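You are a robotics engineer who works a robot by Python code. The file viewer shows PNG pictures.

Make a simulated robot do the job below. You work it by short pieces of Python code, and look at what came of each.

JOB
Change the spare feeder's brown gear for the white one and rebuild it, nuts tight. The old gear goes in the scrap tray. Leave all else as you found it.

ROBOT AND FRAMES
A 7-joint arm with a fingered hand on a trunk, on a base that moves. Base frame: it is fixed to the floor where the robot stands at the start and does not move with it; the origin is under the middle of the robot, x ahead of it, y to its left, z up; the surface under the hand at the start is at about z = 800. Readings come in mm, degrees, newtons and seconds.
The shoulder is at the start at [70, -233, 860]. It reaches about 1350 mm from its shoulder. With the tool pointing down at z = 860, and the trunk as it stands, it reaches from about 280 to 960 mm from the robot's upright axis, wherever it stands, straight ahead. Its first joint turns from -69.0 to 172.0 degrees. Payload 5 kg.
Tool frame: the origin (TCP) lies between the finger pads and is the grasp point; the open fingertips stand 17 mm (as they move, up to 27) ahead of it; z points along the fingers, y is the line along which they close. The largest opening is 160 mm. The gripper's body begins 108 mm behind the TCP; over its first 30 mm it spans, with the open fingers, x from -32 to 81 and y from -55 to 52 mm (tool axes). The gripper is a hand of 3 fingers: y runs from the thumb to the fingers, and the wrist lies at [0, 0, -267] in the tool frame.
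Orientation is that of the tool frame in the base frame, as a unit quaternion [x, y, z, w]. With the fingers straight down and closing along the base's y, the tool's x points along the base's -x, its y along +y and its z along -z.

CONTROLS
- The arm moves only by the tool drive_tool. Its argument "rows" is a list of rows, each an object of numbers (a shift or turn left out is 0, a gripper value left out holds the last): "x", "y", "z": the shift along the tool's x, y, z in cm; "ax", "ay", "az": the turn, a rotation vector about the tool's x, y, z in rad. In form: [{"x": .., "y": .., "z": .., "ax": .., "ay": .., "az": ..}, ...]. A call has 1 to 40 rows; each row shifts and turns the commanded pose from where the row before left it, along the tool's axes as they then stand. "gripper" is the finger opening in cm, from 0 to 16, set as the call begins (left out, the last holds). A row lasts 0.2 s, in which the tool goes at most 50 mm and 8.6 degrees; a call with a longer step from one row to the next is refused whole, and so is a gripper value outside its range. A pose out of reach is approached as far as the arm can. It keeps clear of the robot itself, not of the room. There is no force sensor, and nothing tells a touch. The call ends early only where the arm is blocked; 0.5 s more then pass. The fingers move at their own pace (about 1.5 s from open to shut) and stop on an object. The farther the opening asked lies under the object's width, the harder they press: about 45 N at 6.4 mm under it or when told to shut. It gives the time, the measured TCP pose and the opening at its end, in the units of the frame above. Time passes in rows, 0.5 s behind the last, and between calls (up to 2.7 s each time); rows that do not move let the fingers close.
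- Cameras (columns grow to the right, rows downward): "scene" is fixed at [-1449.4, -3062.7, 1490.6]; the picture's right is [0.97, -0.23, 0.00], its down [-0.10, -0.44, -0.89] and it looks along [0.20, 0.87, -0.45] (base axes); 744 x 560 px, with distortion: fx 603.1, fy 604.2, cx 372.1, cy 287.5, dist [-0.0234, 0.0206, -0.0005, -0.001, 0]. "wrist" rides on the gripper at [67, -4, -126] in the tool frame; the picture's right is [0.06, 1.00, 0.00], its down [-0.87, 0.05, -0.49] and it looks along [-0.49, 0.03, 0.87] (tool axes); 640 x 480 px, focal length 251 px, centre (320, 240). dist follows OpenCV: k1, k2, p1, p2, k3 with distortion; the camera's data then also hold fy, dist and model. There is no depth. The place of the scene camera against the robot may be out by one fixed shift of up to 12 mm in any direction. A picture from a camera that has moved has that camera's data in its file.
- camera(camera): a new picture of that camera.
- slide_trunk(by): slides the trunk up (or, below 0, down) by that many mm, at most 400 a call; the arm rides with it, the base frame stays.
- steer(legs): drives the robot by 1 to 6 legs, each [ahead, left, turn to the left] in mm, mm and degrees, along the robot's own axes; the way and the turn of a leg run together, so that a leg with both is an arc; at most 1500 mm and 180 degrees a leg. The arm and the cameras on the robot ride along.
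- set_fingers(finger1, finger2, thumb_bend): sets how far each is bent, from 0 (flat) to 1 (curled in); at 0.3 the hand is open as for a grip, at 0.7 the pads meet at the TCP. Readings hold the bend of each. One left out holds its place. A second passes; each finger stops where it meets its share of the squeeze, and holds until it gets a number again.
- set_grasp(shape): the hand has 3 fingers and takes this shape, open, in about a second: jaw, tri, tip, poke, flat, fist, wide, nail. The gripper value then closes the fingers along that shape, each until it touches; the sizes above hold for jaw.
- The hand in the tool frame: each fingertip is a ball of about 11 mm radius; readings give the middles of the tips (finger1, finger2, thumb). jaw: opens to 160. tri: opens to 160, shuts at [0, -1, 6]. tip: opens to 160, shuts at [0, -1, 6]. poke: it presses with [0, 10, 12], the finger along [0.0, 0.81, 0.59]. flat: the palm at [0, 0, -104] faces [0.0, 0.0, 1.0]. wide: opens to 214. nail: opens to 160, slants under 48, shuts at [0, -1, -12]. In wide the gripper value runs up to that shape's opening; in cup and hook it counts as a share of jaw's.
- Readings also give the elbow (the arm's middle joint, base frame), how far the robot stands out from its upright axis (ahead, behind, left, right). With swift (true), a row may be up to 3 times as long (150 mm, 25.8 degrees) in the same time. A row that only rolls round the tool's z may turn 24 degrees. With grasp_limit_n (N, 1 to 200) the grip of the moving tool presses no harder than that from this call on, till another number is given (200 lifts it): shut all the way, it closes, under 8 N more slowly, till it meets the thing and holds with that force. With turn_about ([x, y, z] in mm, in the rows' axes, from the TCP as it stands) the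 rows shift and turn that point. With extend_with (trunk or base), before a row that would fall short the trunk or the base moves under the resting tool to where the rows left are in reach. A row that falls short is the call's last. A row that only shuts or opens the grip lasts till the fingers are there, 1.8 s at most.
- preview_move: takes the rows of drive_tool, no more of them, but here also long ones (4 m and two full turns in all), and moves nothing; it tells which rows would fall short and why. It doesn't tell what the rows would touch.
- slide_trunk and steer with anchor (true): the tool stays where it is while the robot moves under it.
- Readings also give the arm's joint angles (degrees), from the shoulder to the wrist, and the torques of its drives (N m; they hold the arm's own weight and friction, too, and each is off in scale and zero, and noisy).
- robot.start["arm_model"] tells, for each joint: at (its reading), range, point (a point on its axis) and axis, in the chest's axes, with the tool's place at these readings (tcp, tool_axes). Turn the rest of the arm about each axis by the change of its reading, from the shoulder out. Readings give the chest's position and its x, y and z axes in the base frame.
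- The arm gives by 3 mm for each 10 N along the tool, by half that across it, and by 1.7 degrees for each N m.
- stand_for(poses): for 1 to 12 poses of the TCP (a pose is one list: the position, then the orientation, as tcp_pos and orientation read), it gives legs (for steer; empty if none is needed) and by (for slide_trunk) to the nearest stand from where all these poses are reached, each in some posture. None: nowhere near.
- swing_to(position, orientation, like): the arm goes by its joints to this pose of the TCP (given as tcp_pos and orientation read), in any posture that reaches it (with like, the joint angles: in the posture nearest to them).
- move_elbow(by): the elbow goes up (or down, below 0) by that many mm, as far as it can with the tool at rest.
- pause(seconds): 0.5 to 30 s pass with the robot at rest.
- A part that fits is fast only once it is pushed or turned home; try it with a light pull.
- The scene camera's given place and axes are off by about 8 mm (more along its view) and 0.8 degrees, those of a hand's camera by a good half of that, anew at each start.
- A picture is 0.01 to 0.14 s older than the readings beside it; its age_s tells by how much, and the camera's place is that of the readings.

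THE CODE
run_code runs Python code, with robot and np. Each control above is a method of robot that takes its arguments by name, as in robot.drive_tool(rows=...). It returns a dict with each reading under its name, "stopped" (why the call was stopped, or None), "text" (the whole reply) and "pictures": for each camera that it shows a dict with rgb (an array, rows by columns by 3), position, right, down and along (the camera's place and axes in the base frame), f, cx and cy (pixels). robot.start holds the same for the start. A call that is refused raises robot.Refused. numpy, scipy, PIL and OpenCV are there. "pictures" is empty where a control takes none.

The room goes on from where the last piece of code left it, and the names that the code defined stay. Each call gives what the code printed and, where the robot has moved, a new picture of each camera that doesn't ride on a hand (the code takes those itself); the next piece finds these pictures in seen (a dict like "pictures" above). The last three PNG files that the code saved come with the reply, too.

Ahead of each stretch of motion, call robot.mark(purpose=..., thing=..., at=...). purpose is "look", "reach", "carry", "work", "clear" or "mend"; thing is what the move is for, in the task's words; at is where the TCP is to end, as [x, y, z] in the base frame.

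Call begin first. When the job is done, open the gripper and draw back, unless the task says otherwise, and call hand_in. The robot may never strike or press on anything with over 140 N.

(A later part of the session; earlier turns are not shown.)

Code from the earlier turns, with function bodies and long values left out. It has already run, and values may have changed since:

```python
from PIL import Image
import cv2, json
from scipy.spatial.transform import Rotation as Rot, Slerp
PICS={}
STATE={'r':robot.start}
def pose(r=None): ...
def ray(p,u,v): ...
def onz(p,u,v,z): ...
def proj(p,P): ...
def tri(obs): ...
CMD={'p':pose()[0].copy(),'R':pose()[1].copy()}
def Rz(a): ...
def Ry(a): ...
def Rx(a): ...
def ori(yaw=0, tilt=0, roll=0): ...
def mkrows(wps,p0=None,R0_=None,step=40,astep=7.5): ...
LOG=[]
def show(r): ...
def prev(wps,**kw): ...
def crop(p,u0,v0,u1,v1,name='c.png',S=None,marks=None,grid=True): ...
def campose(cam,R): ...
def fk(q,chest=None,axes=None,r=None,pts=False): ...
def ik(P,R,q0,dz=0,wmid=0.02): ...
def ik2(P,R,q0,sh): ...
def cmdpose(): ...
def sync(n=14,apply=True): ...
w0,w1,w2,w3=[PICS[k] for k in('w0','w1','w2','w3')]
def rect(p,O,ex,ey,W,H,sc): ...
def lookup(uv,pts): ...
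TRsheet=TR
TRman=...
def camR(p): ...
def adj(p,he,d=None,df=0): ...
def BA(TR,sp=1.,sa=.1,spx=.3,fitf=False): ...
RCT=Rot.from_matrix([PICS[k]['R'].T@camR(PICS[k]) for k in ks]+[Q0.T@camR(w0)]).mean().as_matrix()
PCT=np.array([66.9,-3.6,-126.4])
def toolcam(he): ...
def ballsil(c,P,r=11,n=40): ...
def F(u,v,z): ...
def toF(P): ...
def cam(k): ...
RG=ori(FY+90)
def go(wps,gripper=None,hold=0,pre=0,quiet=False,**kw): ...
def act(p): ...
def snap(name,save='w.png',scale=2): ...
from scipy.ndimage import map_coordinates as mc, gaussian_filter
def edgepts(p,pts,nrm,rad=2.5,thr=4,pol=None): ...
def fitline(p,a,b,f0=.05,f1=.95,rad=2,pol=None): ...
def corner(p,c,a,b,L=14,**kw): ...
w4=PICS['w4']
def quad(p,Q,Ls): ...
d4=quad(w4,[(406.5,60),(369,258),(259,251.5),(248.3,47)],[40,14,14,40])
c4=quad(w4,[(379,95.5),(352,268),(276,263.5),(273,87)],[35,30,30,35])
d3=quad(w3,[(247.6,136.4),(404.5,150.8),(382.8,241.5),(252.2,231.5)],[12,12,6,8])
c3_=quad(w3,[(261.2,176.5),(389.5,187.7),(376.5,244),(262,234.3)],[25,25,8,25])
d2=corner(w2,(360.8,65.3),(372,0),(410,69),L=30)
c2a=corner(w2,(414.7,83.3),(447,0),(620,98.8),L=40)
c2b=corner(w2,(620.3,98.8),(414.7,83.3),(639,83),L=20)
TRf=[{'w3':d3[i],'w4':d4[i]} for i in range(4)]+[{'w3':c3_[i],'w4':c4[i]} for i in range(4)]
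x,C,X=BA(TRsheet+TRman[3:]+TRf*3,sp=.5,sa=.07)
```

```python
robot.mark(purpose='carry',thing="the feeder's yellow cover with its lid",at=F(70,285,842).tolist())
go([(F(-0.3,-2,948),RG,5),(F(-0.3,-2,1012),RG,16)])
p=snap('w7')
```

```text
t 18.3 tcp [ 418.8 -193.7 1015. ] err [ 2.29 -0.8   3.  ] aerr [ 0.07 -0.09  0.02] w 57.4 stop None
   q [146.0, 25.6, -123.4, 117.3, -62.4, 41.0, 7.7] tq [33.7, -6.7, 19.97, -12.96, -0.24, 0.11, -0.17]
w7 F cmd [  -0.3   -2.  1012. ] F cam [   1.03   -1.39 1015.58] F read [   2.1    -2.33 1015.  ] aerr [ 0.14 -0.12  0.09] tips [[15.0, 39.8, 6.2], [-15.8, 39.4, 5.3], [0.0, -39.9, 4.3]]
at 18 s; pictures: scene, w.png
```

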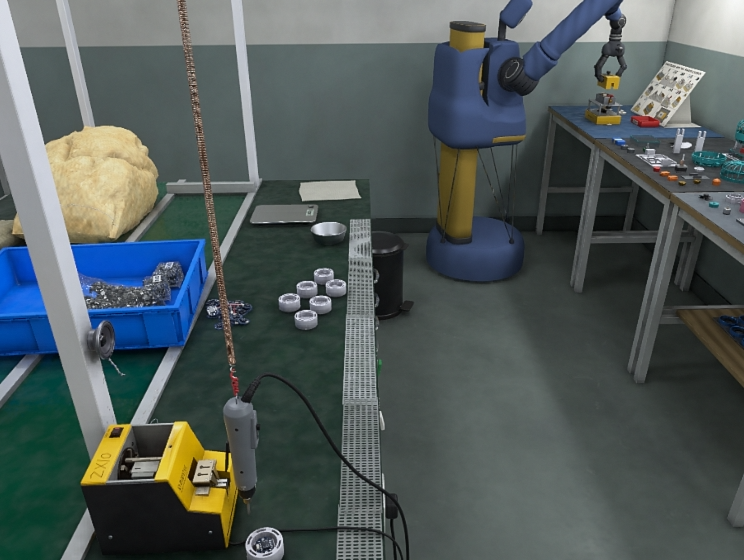

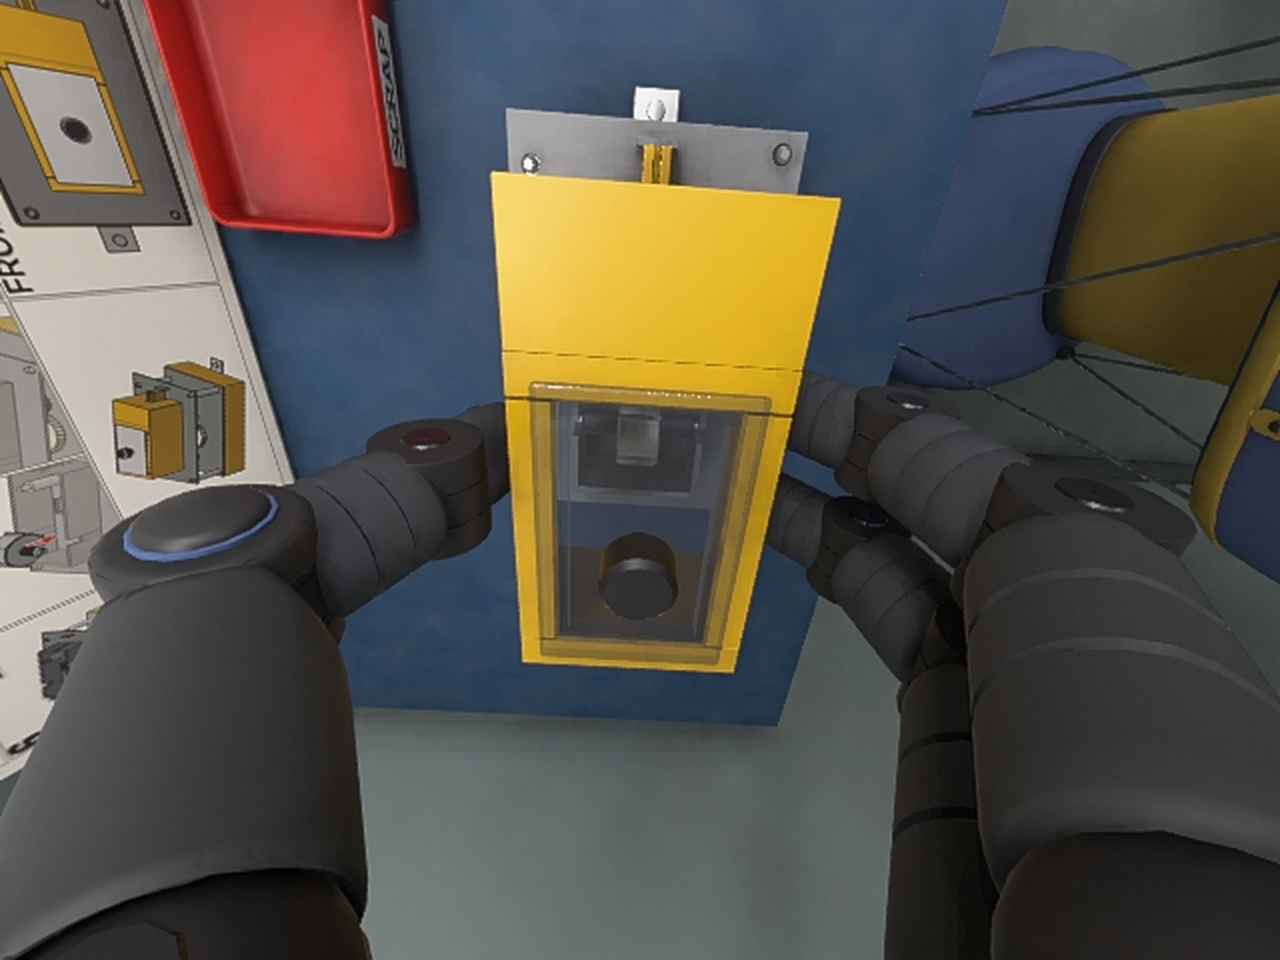

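```python
w5,w6,w7=[PICS[k] for k in('w5','w6','w7')]
def track(ka,kb,Xs,h=9,S=5,camA=None,camB=None,minc=.9,nrm=(0,0,1)):
    # match patches around 3D points (locally flat) from view a to view b
    A=camA or cam(ka);B=camB or cam(kb);out=[]
    ga=cv2.cvtColor(A['rgb'],cv2.COLOR_RGB2GRAY).astype(np.float32);gb=cv2.cvtColor(B['rgb'],cv2.COLOR_RGB2GRAY).astype(np.float32)
    n=np.array(nrm,float);e1=np.cross(n,[0.3,1,0.1]);e1/=np.linalg.norm(e1);e2=np.cross(n,e1)
    for X_ in Xs:
        sc=max(np.linalg.norm(X_-A['position']),np.linalg.norm(X_-B['position']))/251/2
        def patch(c,g,hh):
            a,b=np.meshgrid(np.arange(-hh,hh+1)*sc,np.arange(-hh,hh+1)*sc)
            uv=proj(c,(X_+a[...,None]*e1+b[...,None]*e2).reshape(-1,3)).reshape(a.shape+(2,)).astype(np.float32)
            return cv2.GaussianBlur(cv2.remap(g,uv[...,0],uv[...,1],cv2.INTER_CUBIC),(0,0),1.2)
        T=patch(A,ga,2*h);I=patch(B,gb,2*h+2*S)
        c=cv2.matchTemplate(I,T,cv2.TM_CCOEFF_NORMED);_,mx,_,(i,j)=cv2.minMaxLoc(c)
        if mx>minc and 0<i<4*S and 0<j<4*S:
            di=.5*(c[j,i-1]-c[j,i+1])/(c[j,i-1]-2*mx+c[j,i+1]);dj=.5*(c[j-1,i]-c[j+1,i])/(c[j-1,i]-2*mx+c[j+1,i])
            out.append(proj(B,X_+sc*((i-2*S+di)*e1+(j-2*S+dj)*e2))[0])
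        else: out.append(None)
    return out
DK=X[-8:-4].copy(); CV=X[-4:].copy()
# sheet points
Xs=X[:len(TRsheet)]; m=Xs.mean(0); SN=np.linalg.svd(Xs-m)[2][2]; print('sheet',m,SN,((Xs-m)@SN).std())
TR=[dict(t) for t in TRsheet]
for k in('w4','w5','w6','w7'):
    res=track('w1',k,Xs,h=7,nrm=SN,minc=.9); n=0
    for t,r_,X_ in zip(TR,res,Xs):
        if r_ is not None and 8<r_[0]<632 and 8<r_[1]<472: t[k]=r_;n+=1
    print(k,n)
def corners_from(k,P4,idx,Ls):
    uv=proj(cam(k),P4); return {i:corner(PICS[k],uv[i],uv[i-1],uv[(i+1)%4],L=L,rad=3) for i,L in zip(idx,Ls)}
for k in('w5','w6'):
    for i,uv in corners_from(k,DK,[0,2,3],[40,12,40]).items(): TRf[i][k]=uv
    for i,uv in corners_from(k,CV,[0,1,2,3],[35,30,30,35]).items(): TRf[4+i][k]=uv
for i,uv in corners_from('w7',DK,[0,3],[25,25]).items(): TRf[i]['w7']=uv
TRf[6].pop('w3',None)
TRb=[{'w4':corner(w4,(389,366.5),(300,362),(400,330),L=40),'w5':corner(w5,(399,401.3),(300,397),(410,370),L=40),'w7':corner(w7,(389,362.5),(300,358),(400,326),L=40)}]
TRtab=[{'w4':corner(w4,(316.3,37.3),(339,39),(315.6,52),L=12),'w5':corner(w5,(316.3,23),(345.7,25),(315.5,37),L=12),'w7':corner(w7,(317.3,43.3),(339.5,44.7),(316.6,59),L=12)}]
x,C,X=BA(TR+TRman[3:]+TRf*3+TRb+TRtab,sp=1,sa=.1); print(toF(X[-10:]))
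for k in('w3','w4','w5','w6','w7'):
    a,R=act(PICS[k]); d=x[7+6*list(C).index(k):][:3]
    if 'cp' in PICS[k]: print(k,'true-cmd',a+d-PICS[k]['cp'],'rep-cmd',a-PICS[k]['cp'])
```

```text
sheet [ 738.76 -223.99  926.63] [-0.85  0.17  0.5 ] 0.2435045139352344
w4 18
w5 6
w6 6
w7 23
code22:25: RuntimeWarning: Mean of empty slice.
  m=E.mean(0);nn=np.linalg.svd(E-m)[2][1];r_=(E-m)@nn;E=E[np.abs(r_)<max(.15,2*r_.std())]
numpy/_core/_methods.py:136: RuntimeWarning: invalid value encountered in divide
  ret = um.true_divide(
numpy/_core/_methods.py:222: RuntimeWarning: Degrees of freedom <= 0 for slice
  ret = _var(a, axis=axis, dtype=dtype, out=out, ddof=ddof,
numpy/_core/_methods.py:180: RuntimeWarning: invalid value encountered in divide
  arrmean = um.true_divide(arrmean, div, out=arrmean,
numpy/_core/_methods.py:214: RuntimeWarning: invalid value encountered in scalar divide
  ret = ret.dtype.type(ret / rcount)
Traceback (most recent call last):
  File "code25", line 39, in <module>
    x,C,X=BA(TR+TRman[3:]+TRf*3+TRb+TRtab,sp=1,sa=.1); print(toF(X[-10:]))
          ~~^^^^^^^^^^^^^^^^^^^^^^^^^^^^^^^^^^^^^^^^^
  File "code17", line 58, in BA
    s_=least_squares(f,np.zeros(7+6*len(ks)),loss='soft_l1',f_scale=2)
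ValueError: Residuals are not finite in the initial point.
at 18 s; pictures: none, as the robot has not moved
```

```python
def clean(T): return [u for u in ({k:v for k,v in t.items() if np.all(np.isfinite(v))} for t in T) if len(u)>1]
print(TRb,TRtab)
TT=clean(TR+TRman[3:]+TRf*3+TRb+TRtab)
x,C,X=BA(TT,sp=1,sa=.1); print(toF(X[-10:]))
for k in('w3','w4','w5','w6','w7'):
    a,R=act(PICS[k]); d=x[7+6*list(C).index(k):][:3]
    if 'cp' in PICS[k]: print(k,'true-cmd',a+d-PICS[k]['cp'],'rep-cmd',a-PICS[k]['cp'])
for t,X_ in list(zip(TT,X))[-10:]: print({k:(proj(C[k],X_)[0]-v).round(2).tolist() for k,v in t.items()})
```

```text
[{'w4': array([387.91, 366.53]), 'w5': array([398.32, 401.63]), 'w7': array([388.22, 362.72])}] [{'w4': array([315.66,  37.38]), 'w5': array([315.49,  23.11]), 'w7': array([317.32,  43.28])}]
he [ 0.13  0.34  8.82  0.09 -0.22 -0.18 -0.  ] sd [0.61 1.07 1.25 0.07 0.1  0.11 0.01] rms px 0.11 cost 83.2
   w0 [-0.56 -0.61 -0.25 -0.09 -0.03  0.02]
   w1 [0.04 0.42 0.25 0.01 0.06 0.05]
   w2 [ 0.74 -0.75 -0.35 -0.03 -0.06  0.03]
   w3 [ 0.01  0.5  -0.17  0.07  0.08 -0.04]
   w4 [-0.68  0.01  0.92 -0.14 -0.04  0.02]
   w5 [ 0.4  -0.31  0.02  0.23  0.02 -0.03]
   w6 [ 0.34 -0.12  0.37  0.2   0.03 -0.03]
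   w7 [-0.29  0.89 -0.75 -0.19 -0.04 -0.  ]
[[ -59.32  -89.69  894.27]
 [ -58.7    87.42  894.71]
 [  59.93   87.41  894.56]
 [  58.92  -89.67  895.43]
 [ -31.75  -63.87  951.96]
 [ -31.7    61.81  951.91]
 [  32.48   62.14  951.49]
 [  31.6   -63.77  951.82]
 [-158.67  383.17  818.1 ]
 [  11.87 -113.71  801.92]]
w4 true-cmd [-0.04  2.99  0.52] rep-cmd [ 0.65  2.98 -0.4 ]
w5 true-cmd [ 1.57  0.17 -0.24] rep-cmd [ 1.17  0.47 -0.25]
w6 true-cmd [ 1.62  0.62 -0.24] rep-cmd [ 1.28  0.74 -0.61]
w7 true-cmd [1.13 1.23 2.84] rep-cmd [1.42 0.34 3.58]
{'w3': [0.0, -0.01], 'w4': [-0.11, -0.41], 'w5': [-0.05, 0.38], 'w6': [0.08, 0.2], 'w7': [0.05, 0.01]}
{'w3': [0.04, 0.04], 'w4': [0.03, -0.04]}
{'w3': [0.09, 0.21], 'w4': [-0.27, -0.24], 'w5': [0.34, -0.17], 'w6': [0.31, 0.21]}
{'w3': [-0.28, -0.09], 'w4': [0.09, 0.04], 'w2': [-0.15, 0.02], 'w5': [-0.19, 0.29], 'w6': [-0.07, 0.21], 'w7': [0.02, 0.4]}
{'w3': [0.06, 0.03], 'w4': [0.06, -0.11]}
{'w3': [-0.04, -0.14], 'w4': [0.22, -0.13], 'w5': [-0.23, 0.22], 'w6': [-0.26, 0.06]}
{'w4': [-0.21, 0.03], 'w2': [-0.2, 0.07], 'w5': [0.28, 0.12], 'w6': [0.1, -0.1]}
{'w3': [0.02, 0.03], 'w4': [0.05, 0.55], 'w2': [0.07, -0.04], 'w5': [-0.04, -0.72], 'w6': [-0.07, -0.34]}
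{'w4': [0.15, 0.11], 'w5': [-0.07, -0.0], 'w7': [-0.09, -0.11]}
{'w4': [0.15, 0.39], 'w5': [0.08, -0.25], 'w7': [-0.2, -0.19]}
at 18 s; pictures: none, as the robot has not moved
```

```python
p=snap('w7b',save=None)
print(robot.camera(camera='wrist').keys())
print(corners_from('w7b',DK,[0,3],[25,25]),corners_from('w7',DK,[0,3],[25,25]))
for l in LOG[-4:]: print(l['clock'],l['chest position'],l['chest axes'],l['robot x, y, heading'],l['trunk travel left (down, up)'], toF(fk(l['joint angles'],r=l)[0]),toF(l['tcp_pos']))
sync(apply=False)
```

```text
w7b F cmd [  -0.3   -2.  1012. ] F cam [   1.03   -1.39 1015.58] F read [   2.1    -2.33 1015.  ] aerr [ 0.14 -0.12  0.09] tips [[15.0, 39.8, 6.2], [-15.8, 39.4, 5.3], [0.0, -39.9, 4.3]]
dict_keys(['stopped', 'text', 'taken', 'pictures'])
{0: array([403.88,  65.85]), 3: array([252.33,  53.59])} {0: array([403.89,  65.85]), 3: array([252.33,  53.58])}
13.4 [-201.1, -104.4, 1058.8] [[1.0, -0.0072, -0.0036], [0.0072, 1.0, 0.0029], [0.0036, -0.0029, 1.0]] [-207.2, -100.9, -0.5] [-450.0, 490.0] [  -2.55    2.18 1007.64] [  -0.41    0.02 1004.9 ]
14.5 [-201.9, -104.7, 1058.1] [[1.0, -0.0073, -0.0041], [0.0073, 1.0, 0.0031], [0.0041, -0.0032, 1.0]] [-207.2, -100.9, -0.5] [-450.0, 490.0] [ -2.37  -0.48 939.47] [  0.25  -2.8  937.7 ]
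16.5 [-202.1, -104.6, 1058.0] [[1.0, -0.0072, -0.0039], [0.0072, 1.0, 0.0031], [0.0039, -0.0031, 1.0]] [-207.2, -100.9, -0.5] [-450.0, 490.0] [ -2.31  -0.32 938.53] [  0.29  -2.49 937.4 ]
18.3 [-202.1, -104.6, 1057.9] [[1.0, -0.0072, -0.0039], [0.0072, 1.0, 0.003], [0.0039, -0.0031, 1.0]] [-207.2, -100.9, -0.5] [-450.0, 490.0] [  -2.62   -0.5  1016.11] [   2.1    -2.33 1015.  ]
cmd [ 416.8  -193.11 1012.22] vs mine [ 0.29 -0.21  0.22] [-0.01  0.02  0.01] meas-cmd [ 2.   -0.59  2.78] [ 0.09 -0.11  0.01] rms 0.29
at 18 s; pictures: scene
```

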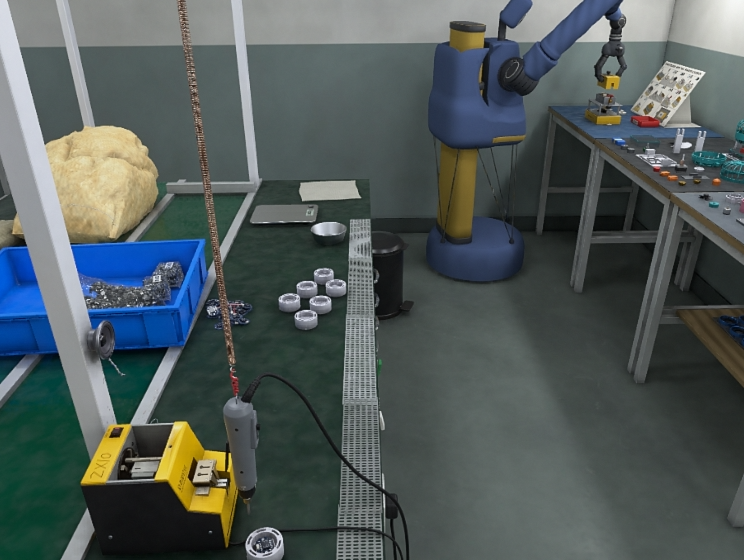

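```python
def path(pts,R=None,rad=40,vmax=42,v0=12,v1=6,acc=12,span=(0,1),astep=8.):
    # rounded polyline from the commanded pose, eased at both ends; returns one waypoint a row
    P=[CMD['p'].copy()]+[np.array(q,float) for q in pts]
    rads=rad if hasattr(rad,'__len__') else [rad]*len(P)
    D=[P[0]]
    for i in range(1,len(P)-1):
        a=P[i-1]-P[i];b=P[i+1]-P[i];la,lb=np.linalg.norm(a),np.linalg.norm(b)
        ra=min(rads[i-1],la*(.95 if i==1 else .5));rb=min(rads[i-1],lb*(.95 if i==len(P)-2 else .5))
        A=P[i]+a/la*ra;B=P[i]+b/lb*rb
        for t in np.linspace(0,1,15): D.append((1-t)**2*A+2*t*(1-t)*P[i]+t*t*B)
    D.append(P[-1]);D=np.array(D);S=np.r_[0,np.cumsum(np.linalg.norm(np.diff(D,axis=0),axis=1))];L=S[-1]
    Ra=CMD['R']; rv=np.zeros(3) if R is None else Rot.from_matrix(Ra.T@R).as_rotvec(); ang=np.degrees(np.linalg.norm(rv))
    if ang>1: vmax=min(vmax,L*(span[1]-span[0])*astep/ang)
    n=1
    while True:
        i=np.arange(n);st=np.minimum(vmax,np.minimum(v0+acc*i,v1+acc*(n-1-i)))
        if st.sum()>=L: break
        n+=1
    ss=np.cumsum(st)*L/st.sum();out=[]
    for s_ in ss:
        fr=np.clip((s_/L-span[0])/(span[1]-span[0]),0,1)
        out.append((np.array([np.interp(s_,S,D[:,j]) for j in range(3)]),Ra@Rot.from_rotvec(rv*fr).as_matrix(),49,8.5))
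    return out
COVP=(70,285)
go(path([F(50,200,1012),F(*COVP,940),F(*COVP,848)],rad=60)+[(F(*COVP,841),None,3.5)])
p=snap('w8')
```

```text
t 21.6 tcp [540.3  75.7 842.8] err [-1.39  0.94  1.8 ] aerr [0.   0.   0.02] w 57.3 stop None
   q [125.2, -2.2, -122.5, 90.7, -55.6, 34.5, 14.2] tq [45.95, 5.19, 22.18, -11.83, 0.05, -0.23, -0.08]
w8 F cmd [ 70. 285. 841.] F cam [ 68.63 286.7  842.94] F read [ 68.45 285.65 842.8 ] aerr [0.03 0.01 0.07] tips [[15.0, 39.8, 6.2], [-15.8, 39.4, 5.3], [0.0, -39.9, 4.3]]
at 22 s; pictures: scene, w.png
```

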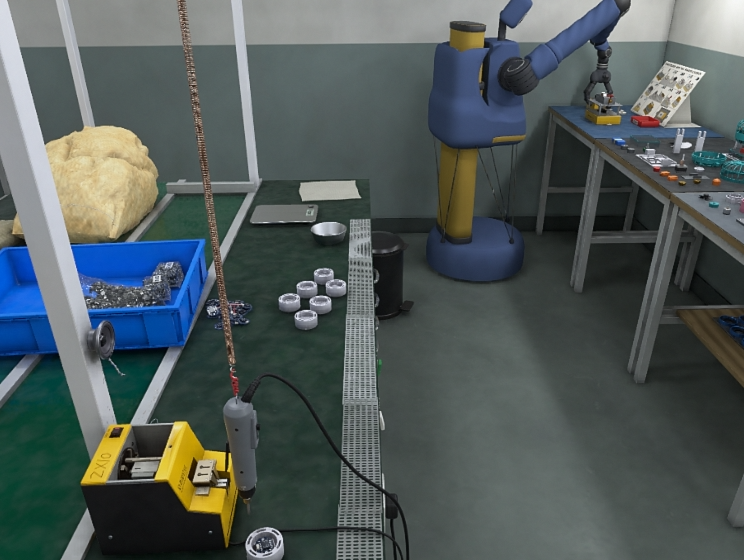

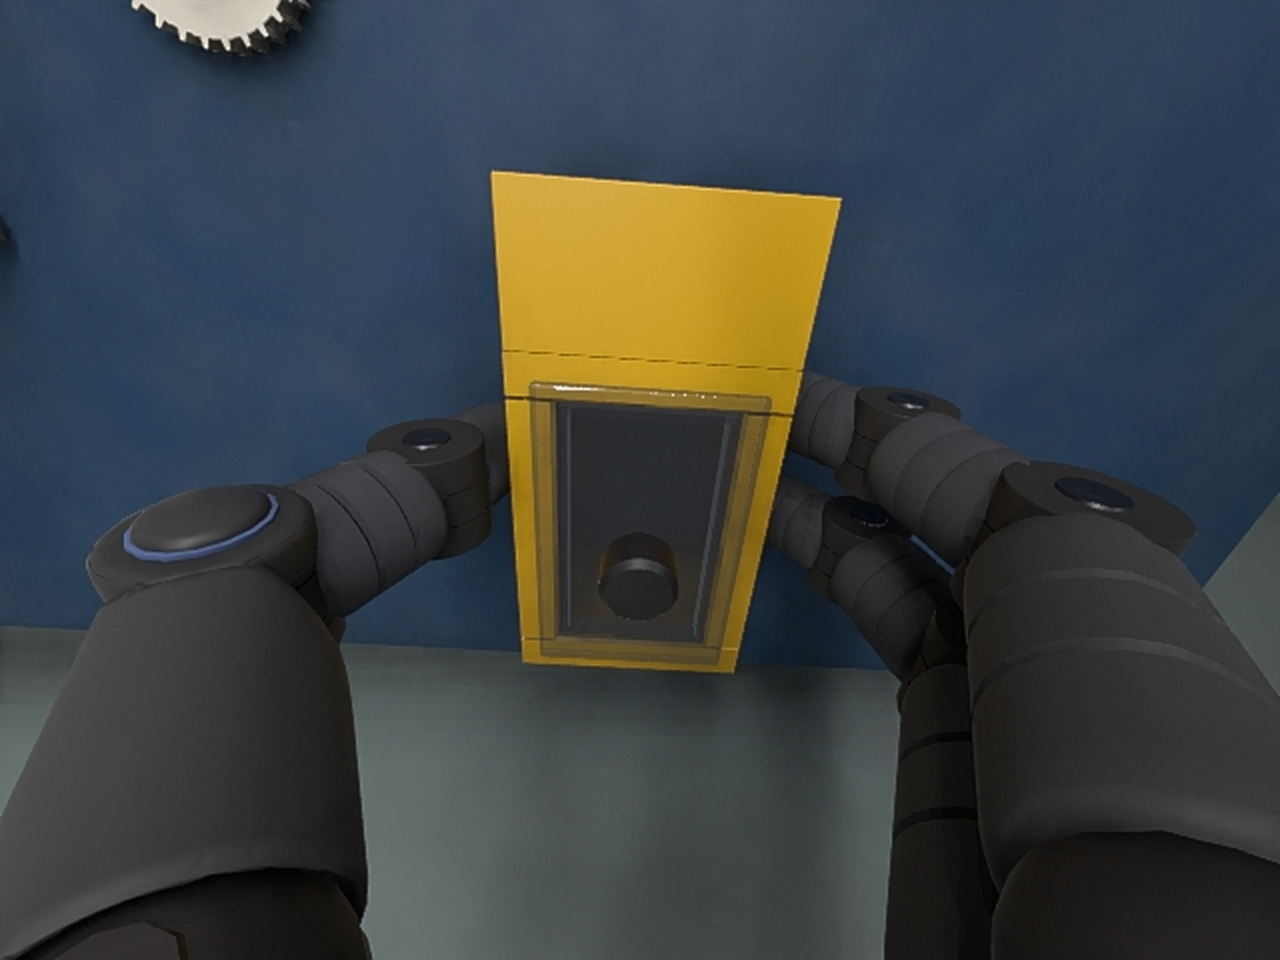

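```python
robot.mark(purpose='clear',thing="the feeder's yellow cover with its lid",at=F(*COVP,900).tolist())
go([],gripper=85)
p=snap('w9',save='a.png')
robot.mark(purpose='reach',thing="the feeder's deck with hopper, drum, rail and red arm",at=F(0,0,925).tolist())
go(path([F(*COVP,950),F(30,150,1000),F(0,-2,990)],rad=60))
p=snap('w10')
```

```text
t 22.8 tcp [541.   75.5 844. ] err [-0.69  0.74  3.  ] aerr [0.   0.   0.02] w 84.3 stop None
   q [125.3, -2.2, -122.5, 90.7, -55.6, 34.5, 14.2] tq [44.09, 4.72, 20.63, -10.64, -0.12, -0.04, -0.15]
w9 F cmd [ 70. 285. 841.] F cam [ 69.49 285.64 843.5 ] F read [ 69.18 285.59 844.  ] aerr [ 0.07 -0.08  0.12] tips [[15.2, 52.4, 5.4], [-15.6, 53.3, 6.8], [0.4, -54.2, 4.7]]
t 25.7 tcp [ 417.  -195.5  991. ] err [ 0.19 -2.54  1.  ] aerr [ 0.07 -0.09  0.02] w 84.3 stop None
   q [144.3, 26.0, -123.6, 118.7, -61.4, 38.5, 8.9] tq [33.47, -7.47, 19.97, -12.55, -0.18, 0.05, -0.12]
w10 F cmd [ -0.  -2. 990.] F cam [  0.97  -3.5  992.22] F read [  0.69  -4.45 991.  ] aerr [ 0.16 -0.22  0.08] tips [[15.2, 52.4, 5.4], [-15.6, 53.3, 6.8], [0.4, -54.2, 4.7]]
at 26 s; pictures: scene, a.png, w.png
```

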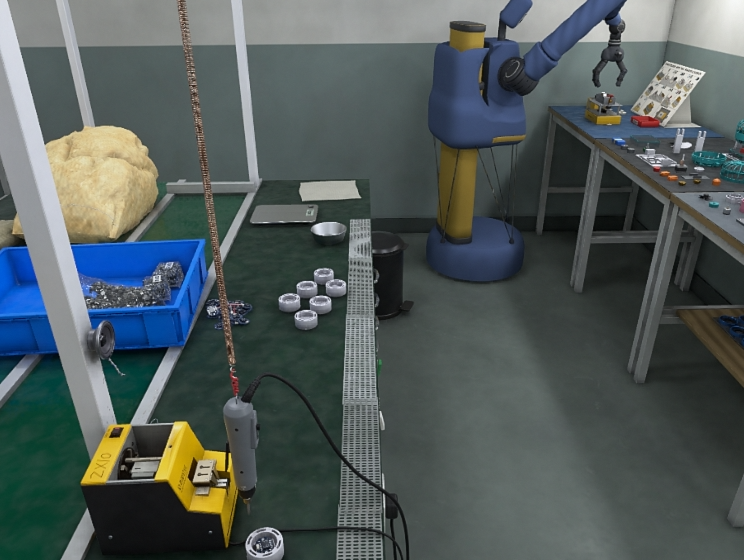

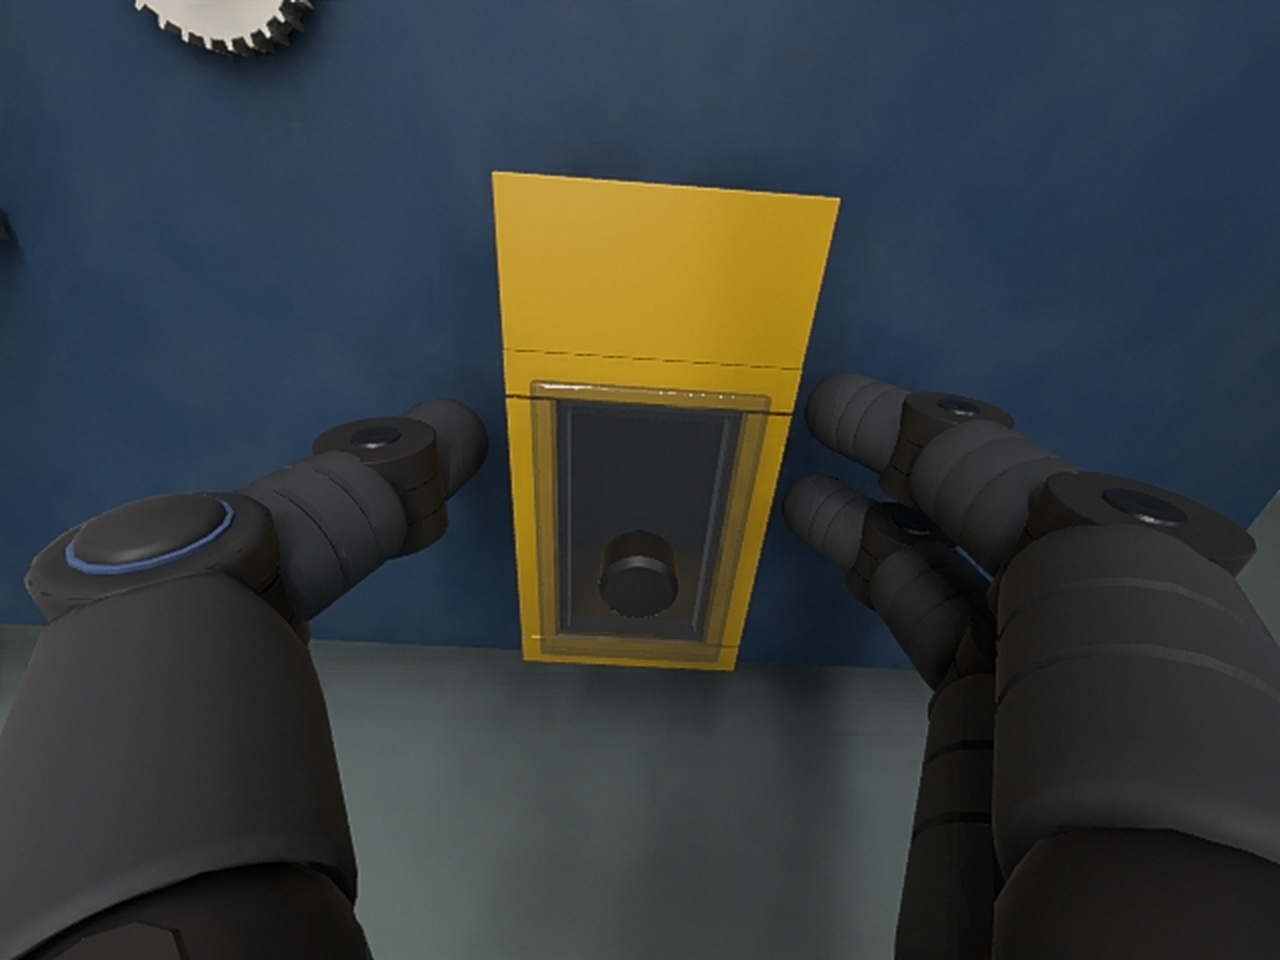

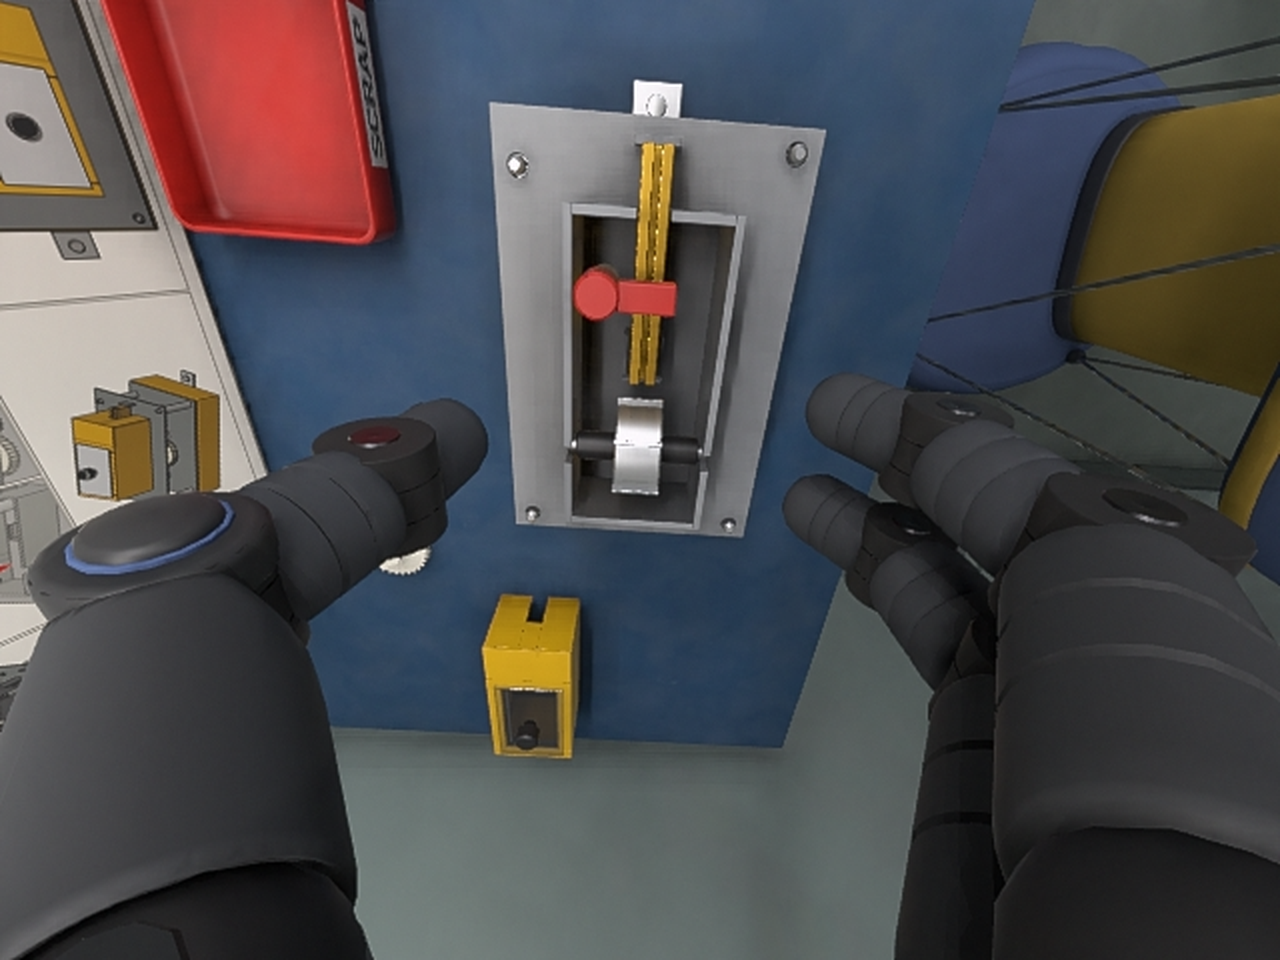

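```python
w10=PICS['w10']
for i,uv in corners_from('w10',DK,[0,1,2,3],[40,15,15,40]).items(): TRf[i]['w10']=uv
# drop sheet matches that fall on the fingers
def onfinger(k,uv):
    g=cv2.cvtColor(PICS[k]['rgb'],cv2.COLOR_RGB2GRAY); u,v=np.round(uv).astype(int); return np.percentile(g[max(0,v-8):v+9,max(0,u-8):u+9],90)<110
TR=[{k:v for k,v in t.items() if k in('w0','w1','w2','w3')} for t in TRsheet]
TT=clean(TR+TRman[3:]+TRf*3+TRtab)
x,C,X=BA(TT,sp=.7,sa=.08); print(toF(X[-9:]))
c=C['w10']
for z in(925,930,935):
    print(z,toF([onz(c,*uv,z) for uv in[(282.5,101),(372.7,108),(349,264),(285,260),(352,227),(284,223)]]).round(1).tolist())
crop('w10',240,40,420,280,'a.png')
```

```text
he [ 0.3  -0.25  9.27 -0.08 -0.25 -0.3   0.  ] sd [0.48 0.81 0.92 0.08 0.09 0.11 0.01] rms px 0.1 cost 70.3
   w0 [-0.08 -0.91  0.22 -0.1  -0.04 -0.  ]
   w1 [-0.15  0.52  0.35  0.04  0.04  0.04]
   w10 [-0.22  0.4  -0.52  0.05 -0.01  0.  ]
   w2 [ 0.53 -0.2  -0.02 -0.03 -0.01 -0.05]
   w3 [-0.22  0.42 -0.9   0.05  0.04 -0.08]
   w4 [-0.55 -0.04  0.66 -0.23  0.01  0.06]
   w5 [ 0.46 -0.21  0.18  0.12  0.   -0.02]
   w6 [ 0.43 -0.01  0.53  0.09  0.03 -0.01]
   w7 [-0.18 -0.05 -0.6  -0.04 -0.    0.06]
[[ -58.84  -89.72  894.25]
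 [ -58.55   86.32  895.44]
 [  59.51   86.61  895.25]
 [  58.95  -89.49  895.67]
 [ -31.51  -64.01  951.42]
 [ -31.73   61.19  951.83]
 [  32.14   61.31  951.83]
 [  31.53  -63.75  951.96]
 [  11.93 -111.46  812.79]]
925 [[28.8, -61.8, 925.0], [-29.8, -61.6, 925.0], [-29.7, 62.5, 925.0], [27.5, 62.2, 925.0], [-27.6, 25.4, 925.0], [28.2, 25.7, 925.0]]
930 [[28.1, -61.9, 930.0], [-28.9, -61.7, 930.0], [-28.8, 59.0, 930.0], [26.8, 58.8, 930.0], [-26.8, 23.0, 930.0], [27.5, 23.2, 930.0]]
935 [[27.4, -62.0, 935.0], [-28.0, -61.9, 935.0], [-27.9, 55.5, 935.0], [26.2, 55.3, 935.0], [-25.9, 20.5, 935.0], [26.9, 20.7, 935.0]]
at 26 s; pictures: a.png
```

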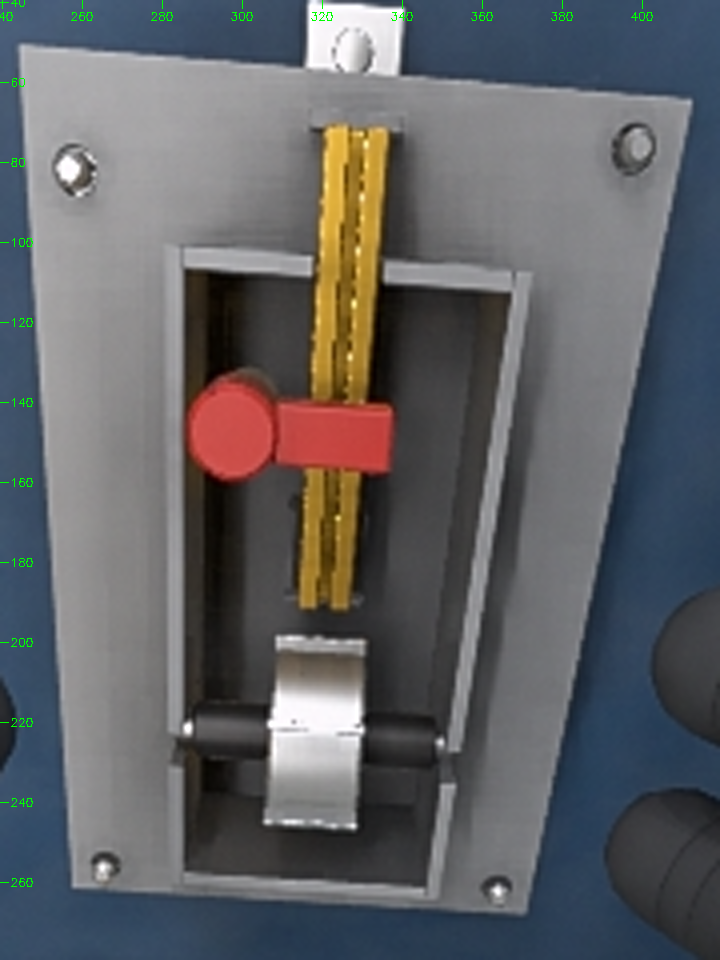

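```python
go(path([F(-0.6,-1.5,920)],v1=5),gripper=78)
p=snap('w11',save='a.png')
go([],gripper=0,grasp_limit_n=45)
p=snap('w12')
```

```text
t 27.2 tcp [ 415.3 -194.   919.7] err [-1.02 -1.65 -0.3 ] aerr [ 0.07 -0.09  0.02] w 77.3 stop None
   q [139.2, 25.8, -124.8, 121.4, -58.8, 31.6, 11.6] tq [34.44, -5.86, 20.29, -10.39, 0.0, -0.02, -0.11]
w11 F cmd [ -0.6  -1.5 920. ] F cam [  0.26  -2.47 921.01] F read [ -1.28  -3.31 919.7 ] aerr [-0.   -0.07  0.14] tips [[15.7, 48.8, 5.9], [-15.1, 50.3, 5.5], [-0.6, -51.4, 3.5]]
t 28.9 tcp [ 416.8 -193.6  919.8] err [ 0.48 -1.25 -0.2 ] aerr [0.02 0.16 0.02] w 53.0 stop None
   q [139.1, 25.8, -124.9, 121.3, -58.8, 31.7, 11.6] tq [35.98, -5.99, 21.35, -10.42, 0.01, 0.19, -0.14]
w12 F cmd [ -0.6  -1.5 920. ] F cam [ -0.31  -2.71 920.13] F read [  0.12  -2.63 919.8 ] aerr [0.12 0.08 0.11] tips [[14.7, 36.1, 6.2], [-15.1, 35.9, 6.2], [-0.3, -37.9, 3.8]]
at 29 s; pictures: scene, a.png, w.png
```

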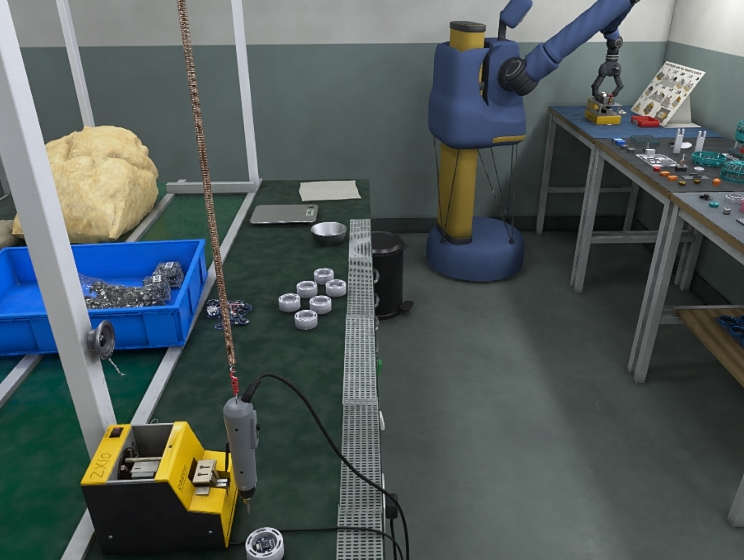

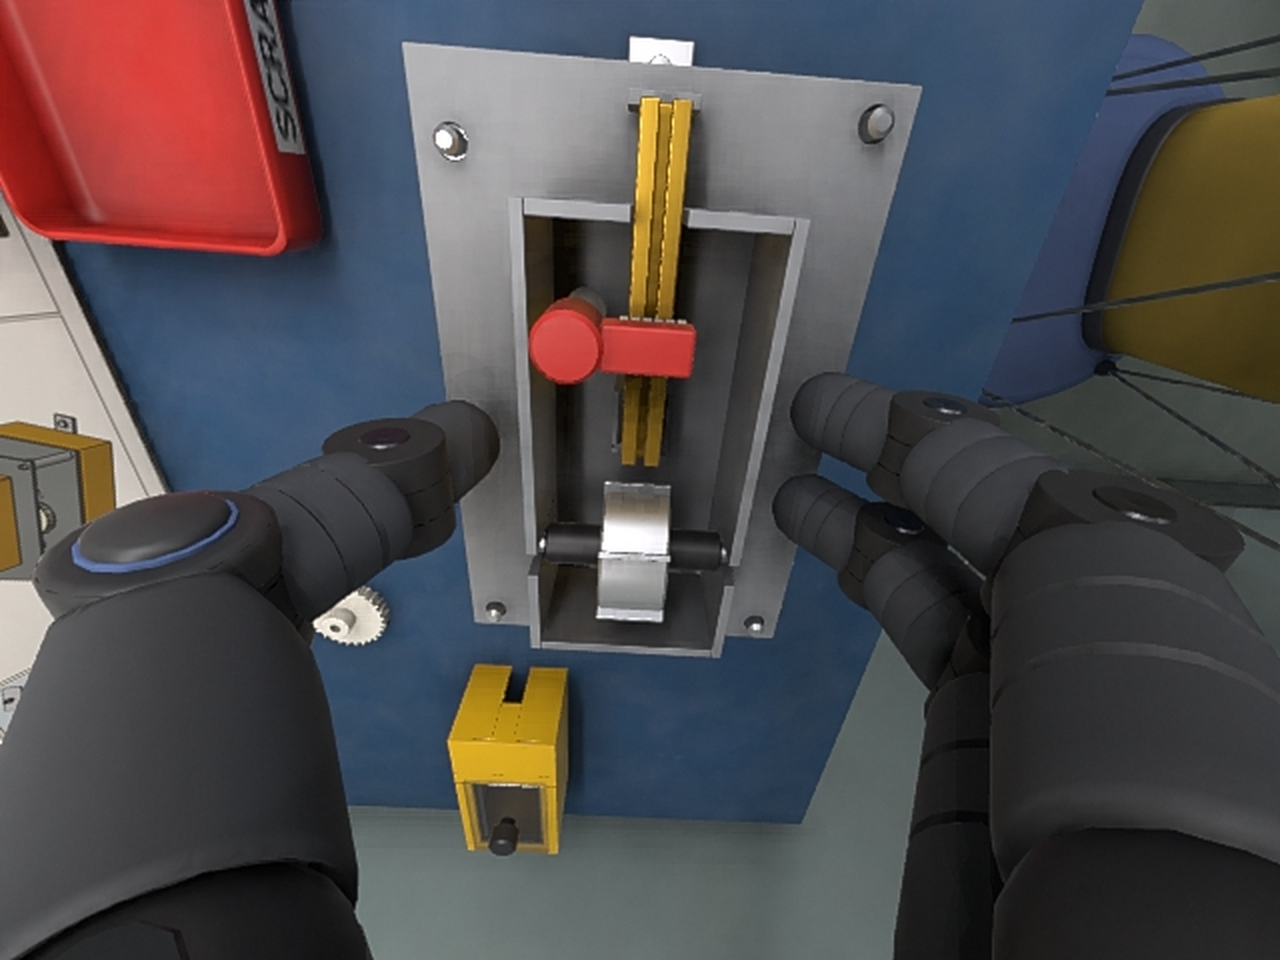

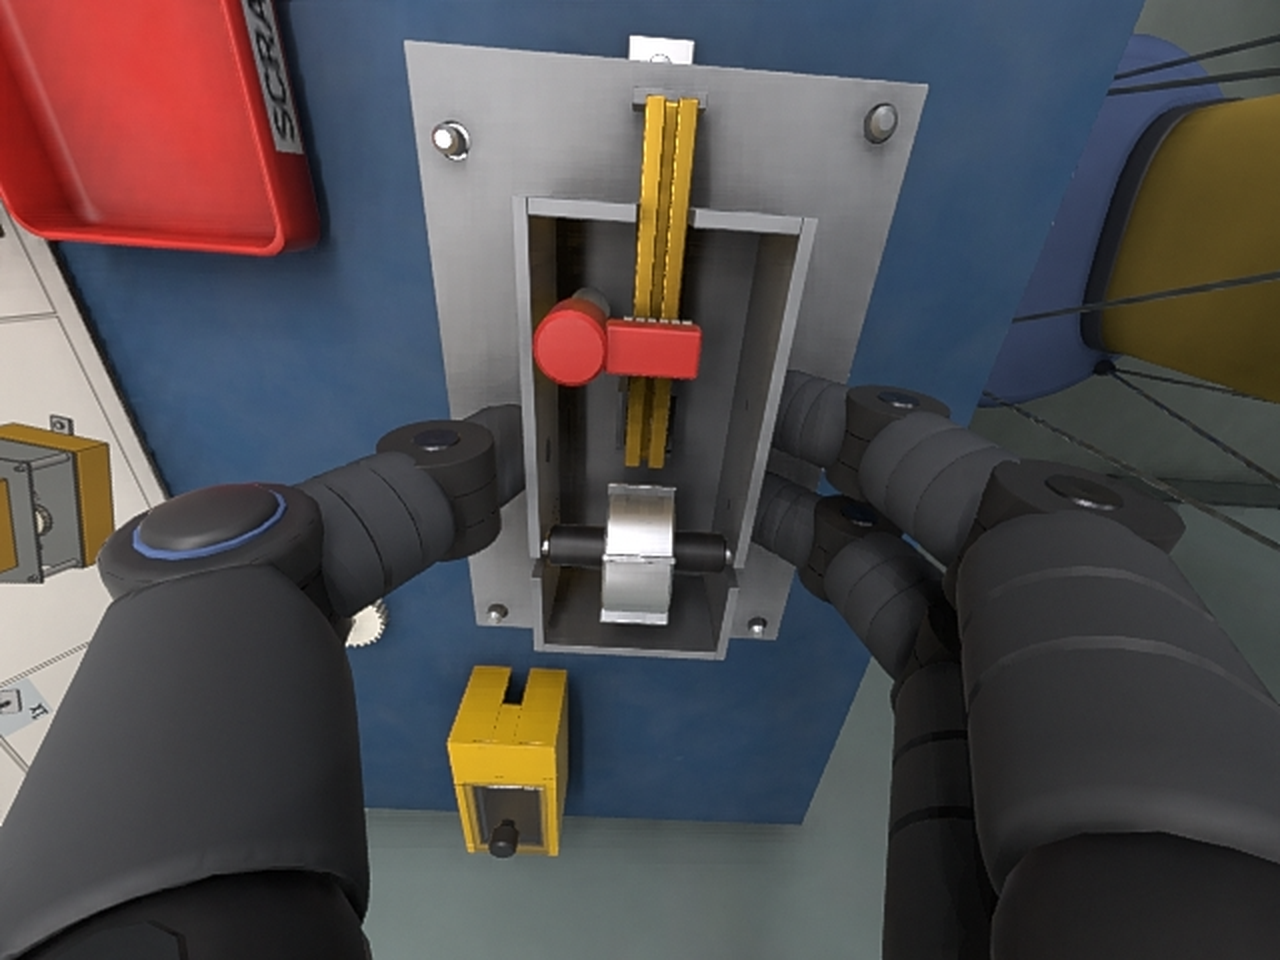

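```python
DKP=(-70,215)
robot.mark(purpose='carry',thing="the feeder's deck with hopper, drum, rail and red arm",at=F(*DKP,828).tolist())
go([(F(-0.6,-1.5,932),RG,4),(F(-0.6,-1.5,948),RG,8)])
p=snap('w13')
```

```text
t 30.3 tcp [ 415.9 -193.   950.3] err [-0.42 -0.65  2.3 ] aerr [0.   0.   0.02] w 53.0 stop None
   q [141.4, 25.9, -124.2, 120.5, -59.7, 34.6, 10.8] tq [37.15, -4.82, 21.66, -12.92, -0.28, 0.14, -0.2]
w13 F cmd [ -0.6  -1.5 948. ] F cam [ -1.03  -1.22 951.95] F read [ -0.88  -2.22 950.3 ] aerr [ 0.13 -0.04  0.11] tips [[14.7, 36.1, 6.2], [-15.1, 35.9, 6.2], [-0.3, -37.9, 3.8]]
at 30 s; pictures: scene, w.png
```

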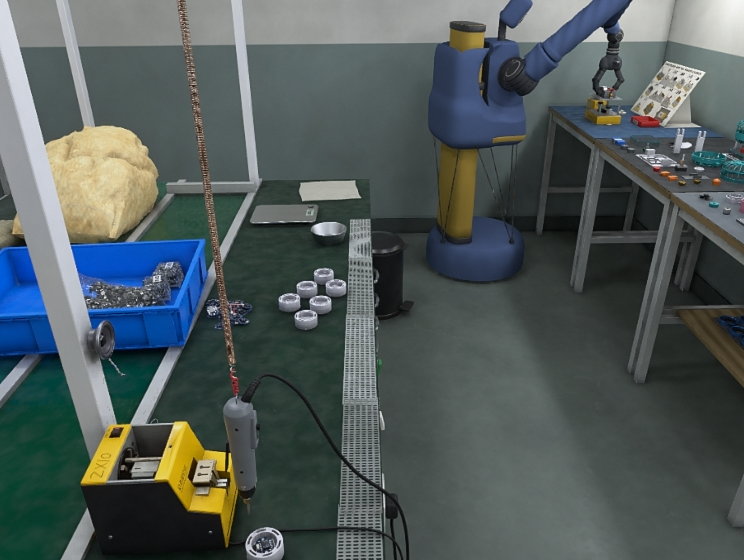

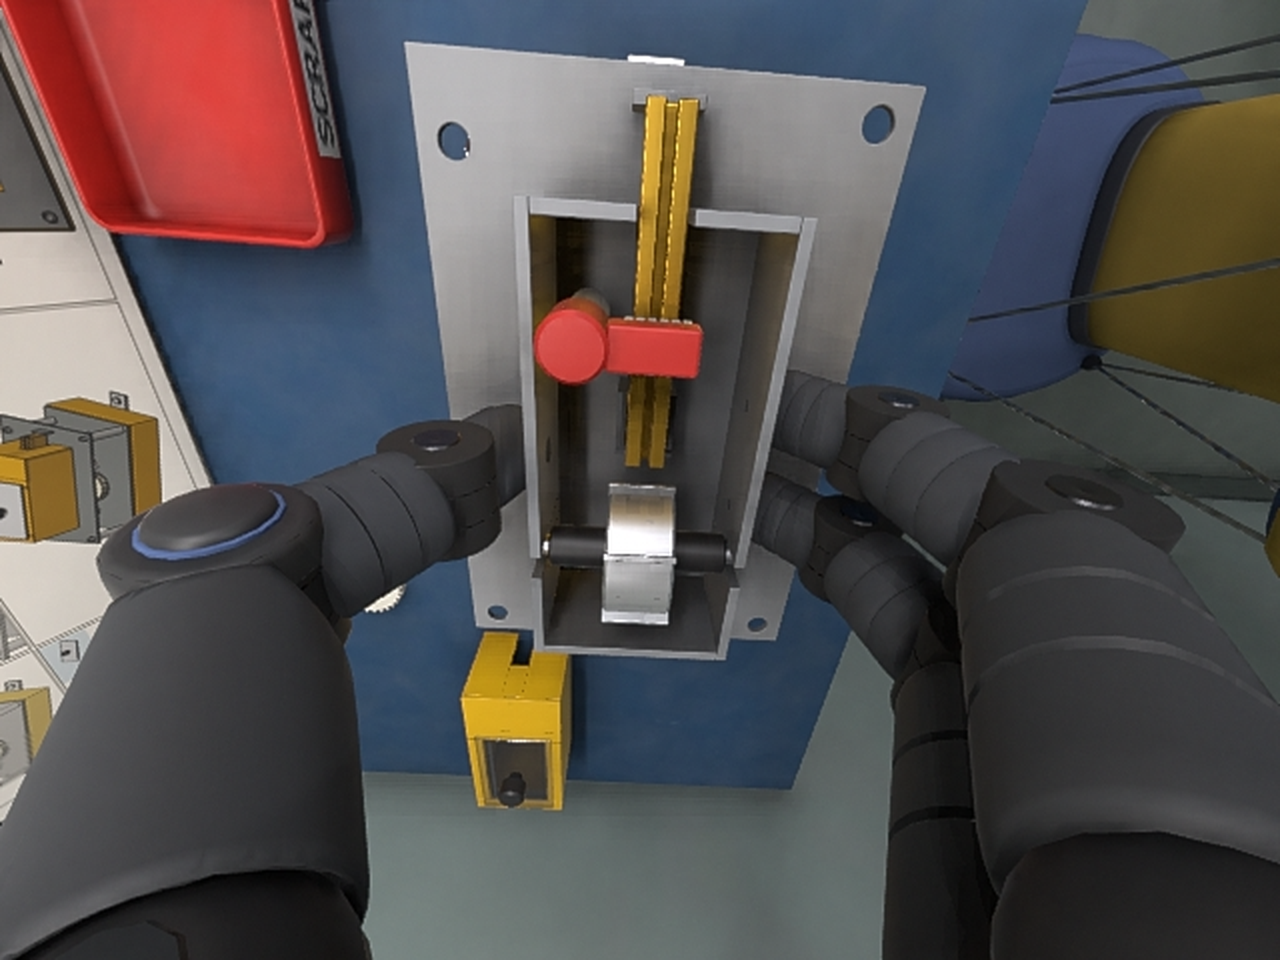

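```python
Image.fromarray(seen['scene']['rgb'][70:135,575:645]).resize((980,910),Image.BICUBIC).save('s.png')
go(path([F(-10,40,962),F(*DKP,962),F(*DKP,836)],rad=[30,30],vmax=32,v0=8,acc=8)+[(F(*DKP,826),None,3.4)])
p=snap('w14')
```

```text
t 34.1 tcp [392.2  33.5 829.7] err [ 1.51 -0.05  3.7 ] aerr [0.02 0.16 0.02] w 53.0 stop None
   q [128.0, 4.3, -117.0, 113.5, -53.6, 25.7, 29.4] tq [39.52, 3.27, 21.05, -8.86, -0.32, 0.19, -0.19]
w14 F cmd [-70. 215. 826.] F cam [-70.98 217.57 828.95] F read [-68.51 215.25 829.7 ] aerr [-0.03  0.08  0.15] tips [[14.7, 36.1, 6.2], [-15.1, 35.9, 6.2], [-0.3, -37.9, 3.8]]
at 34 s; pictures: scene, s.png, w.png
```

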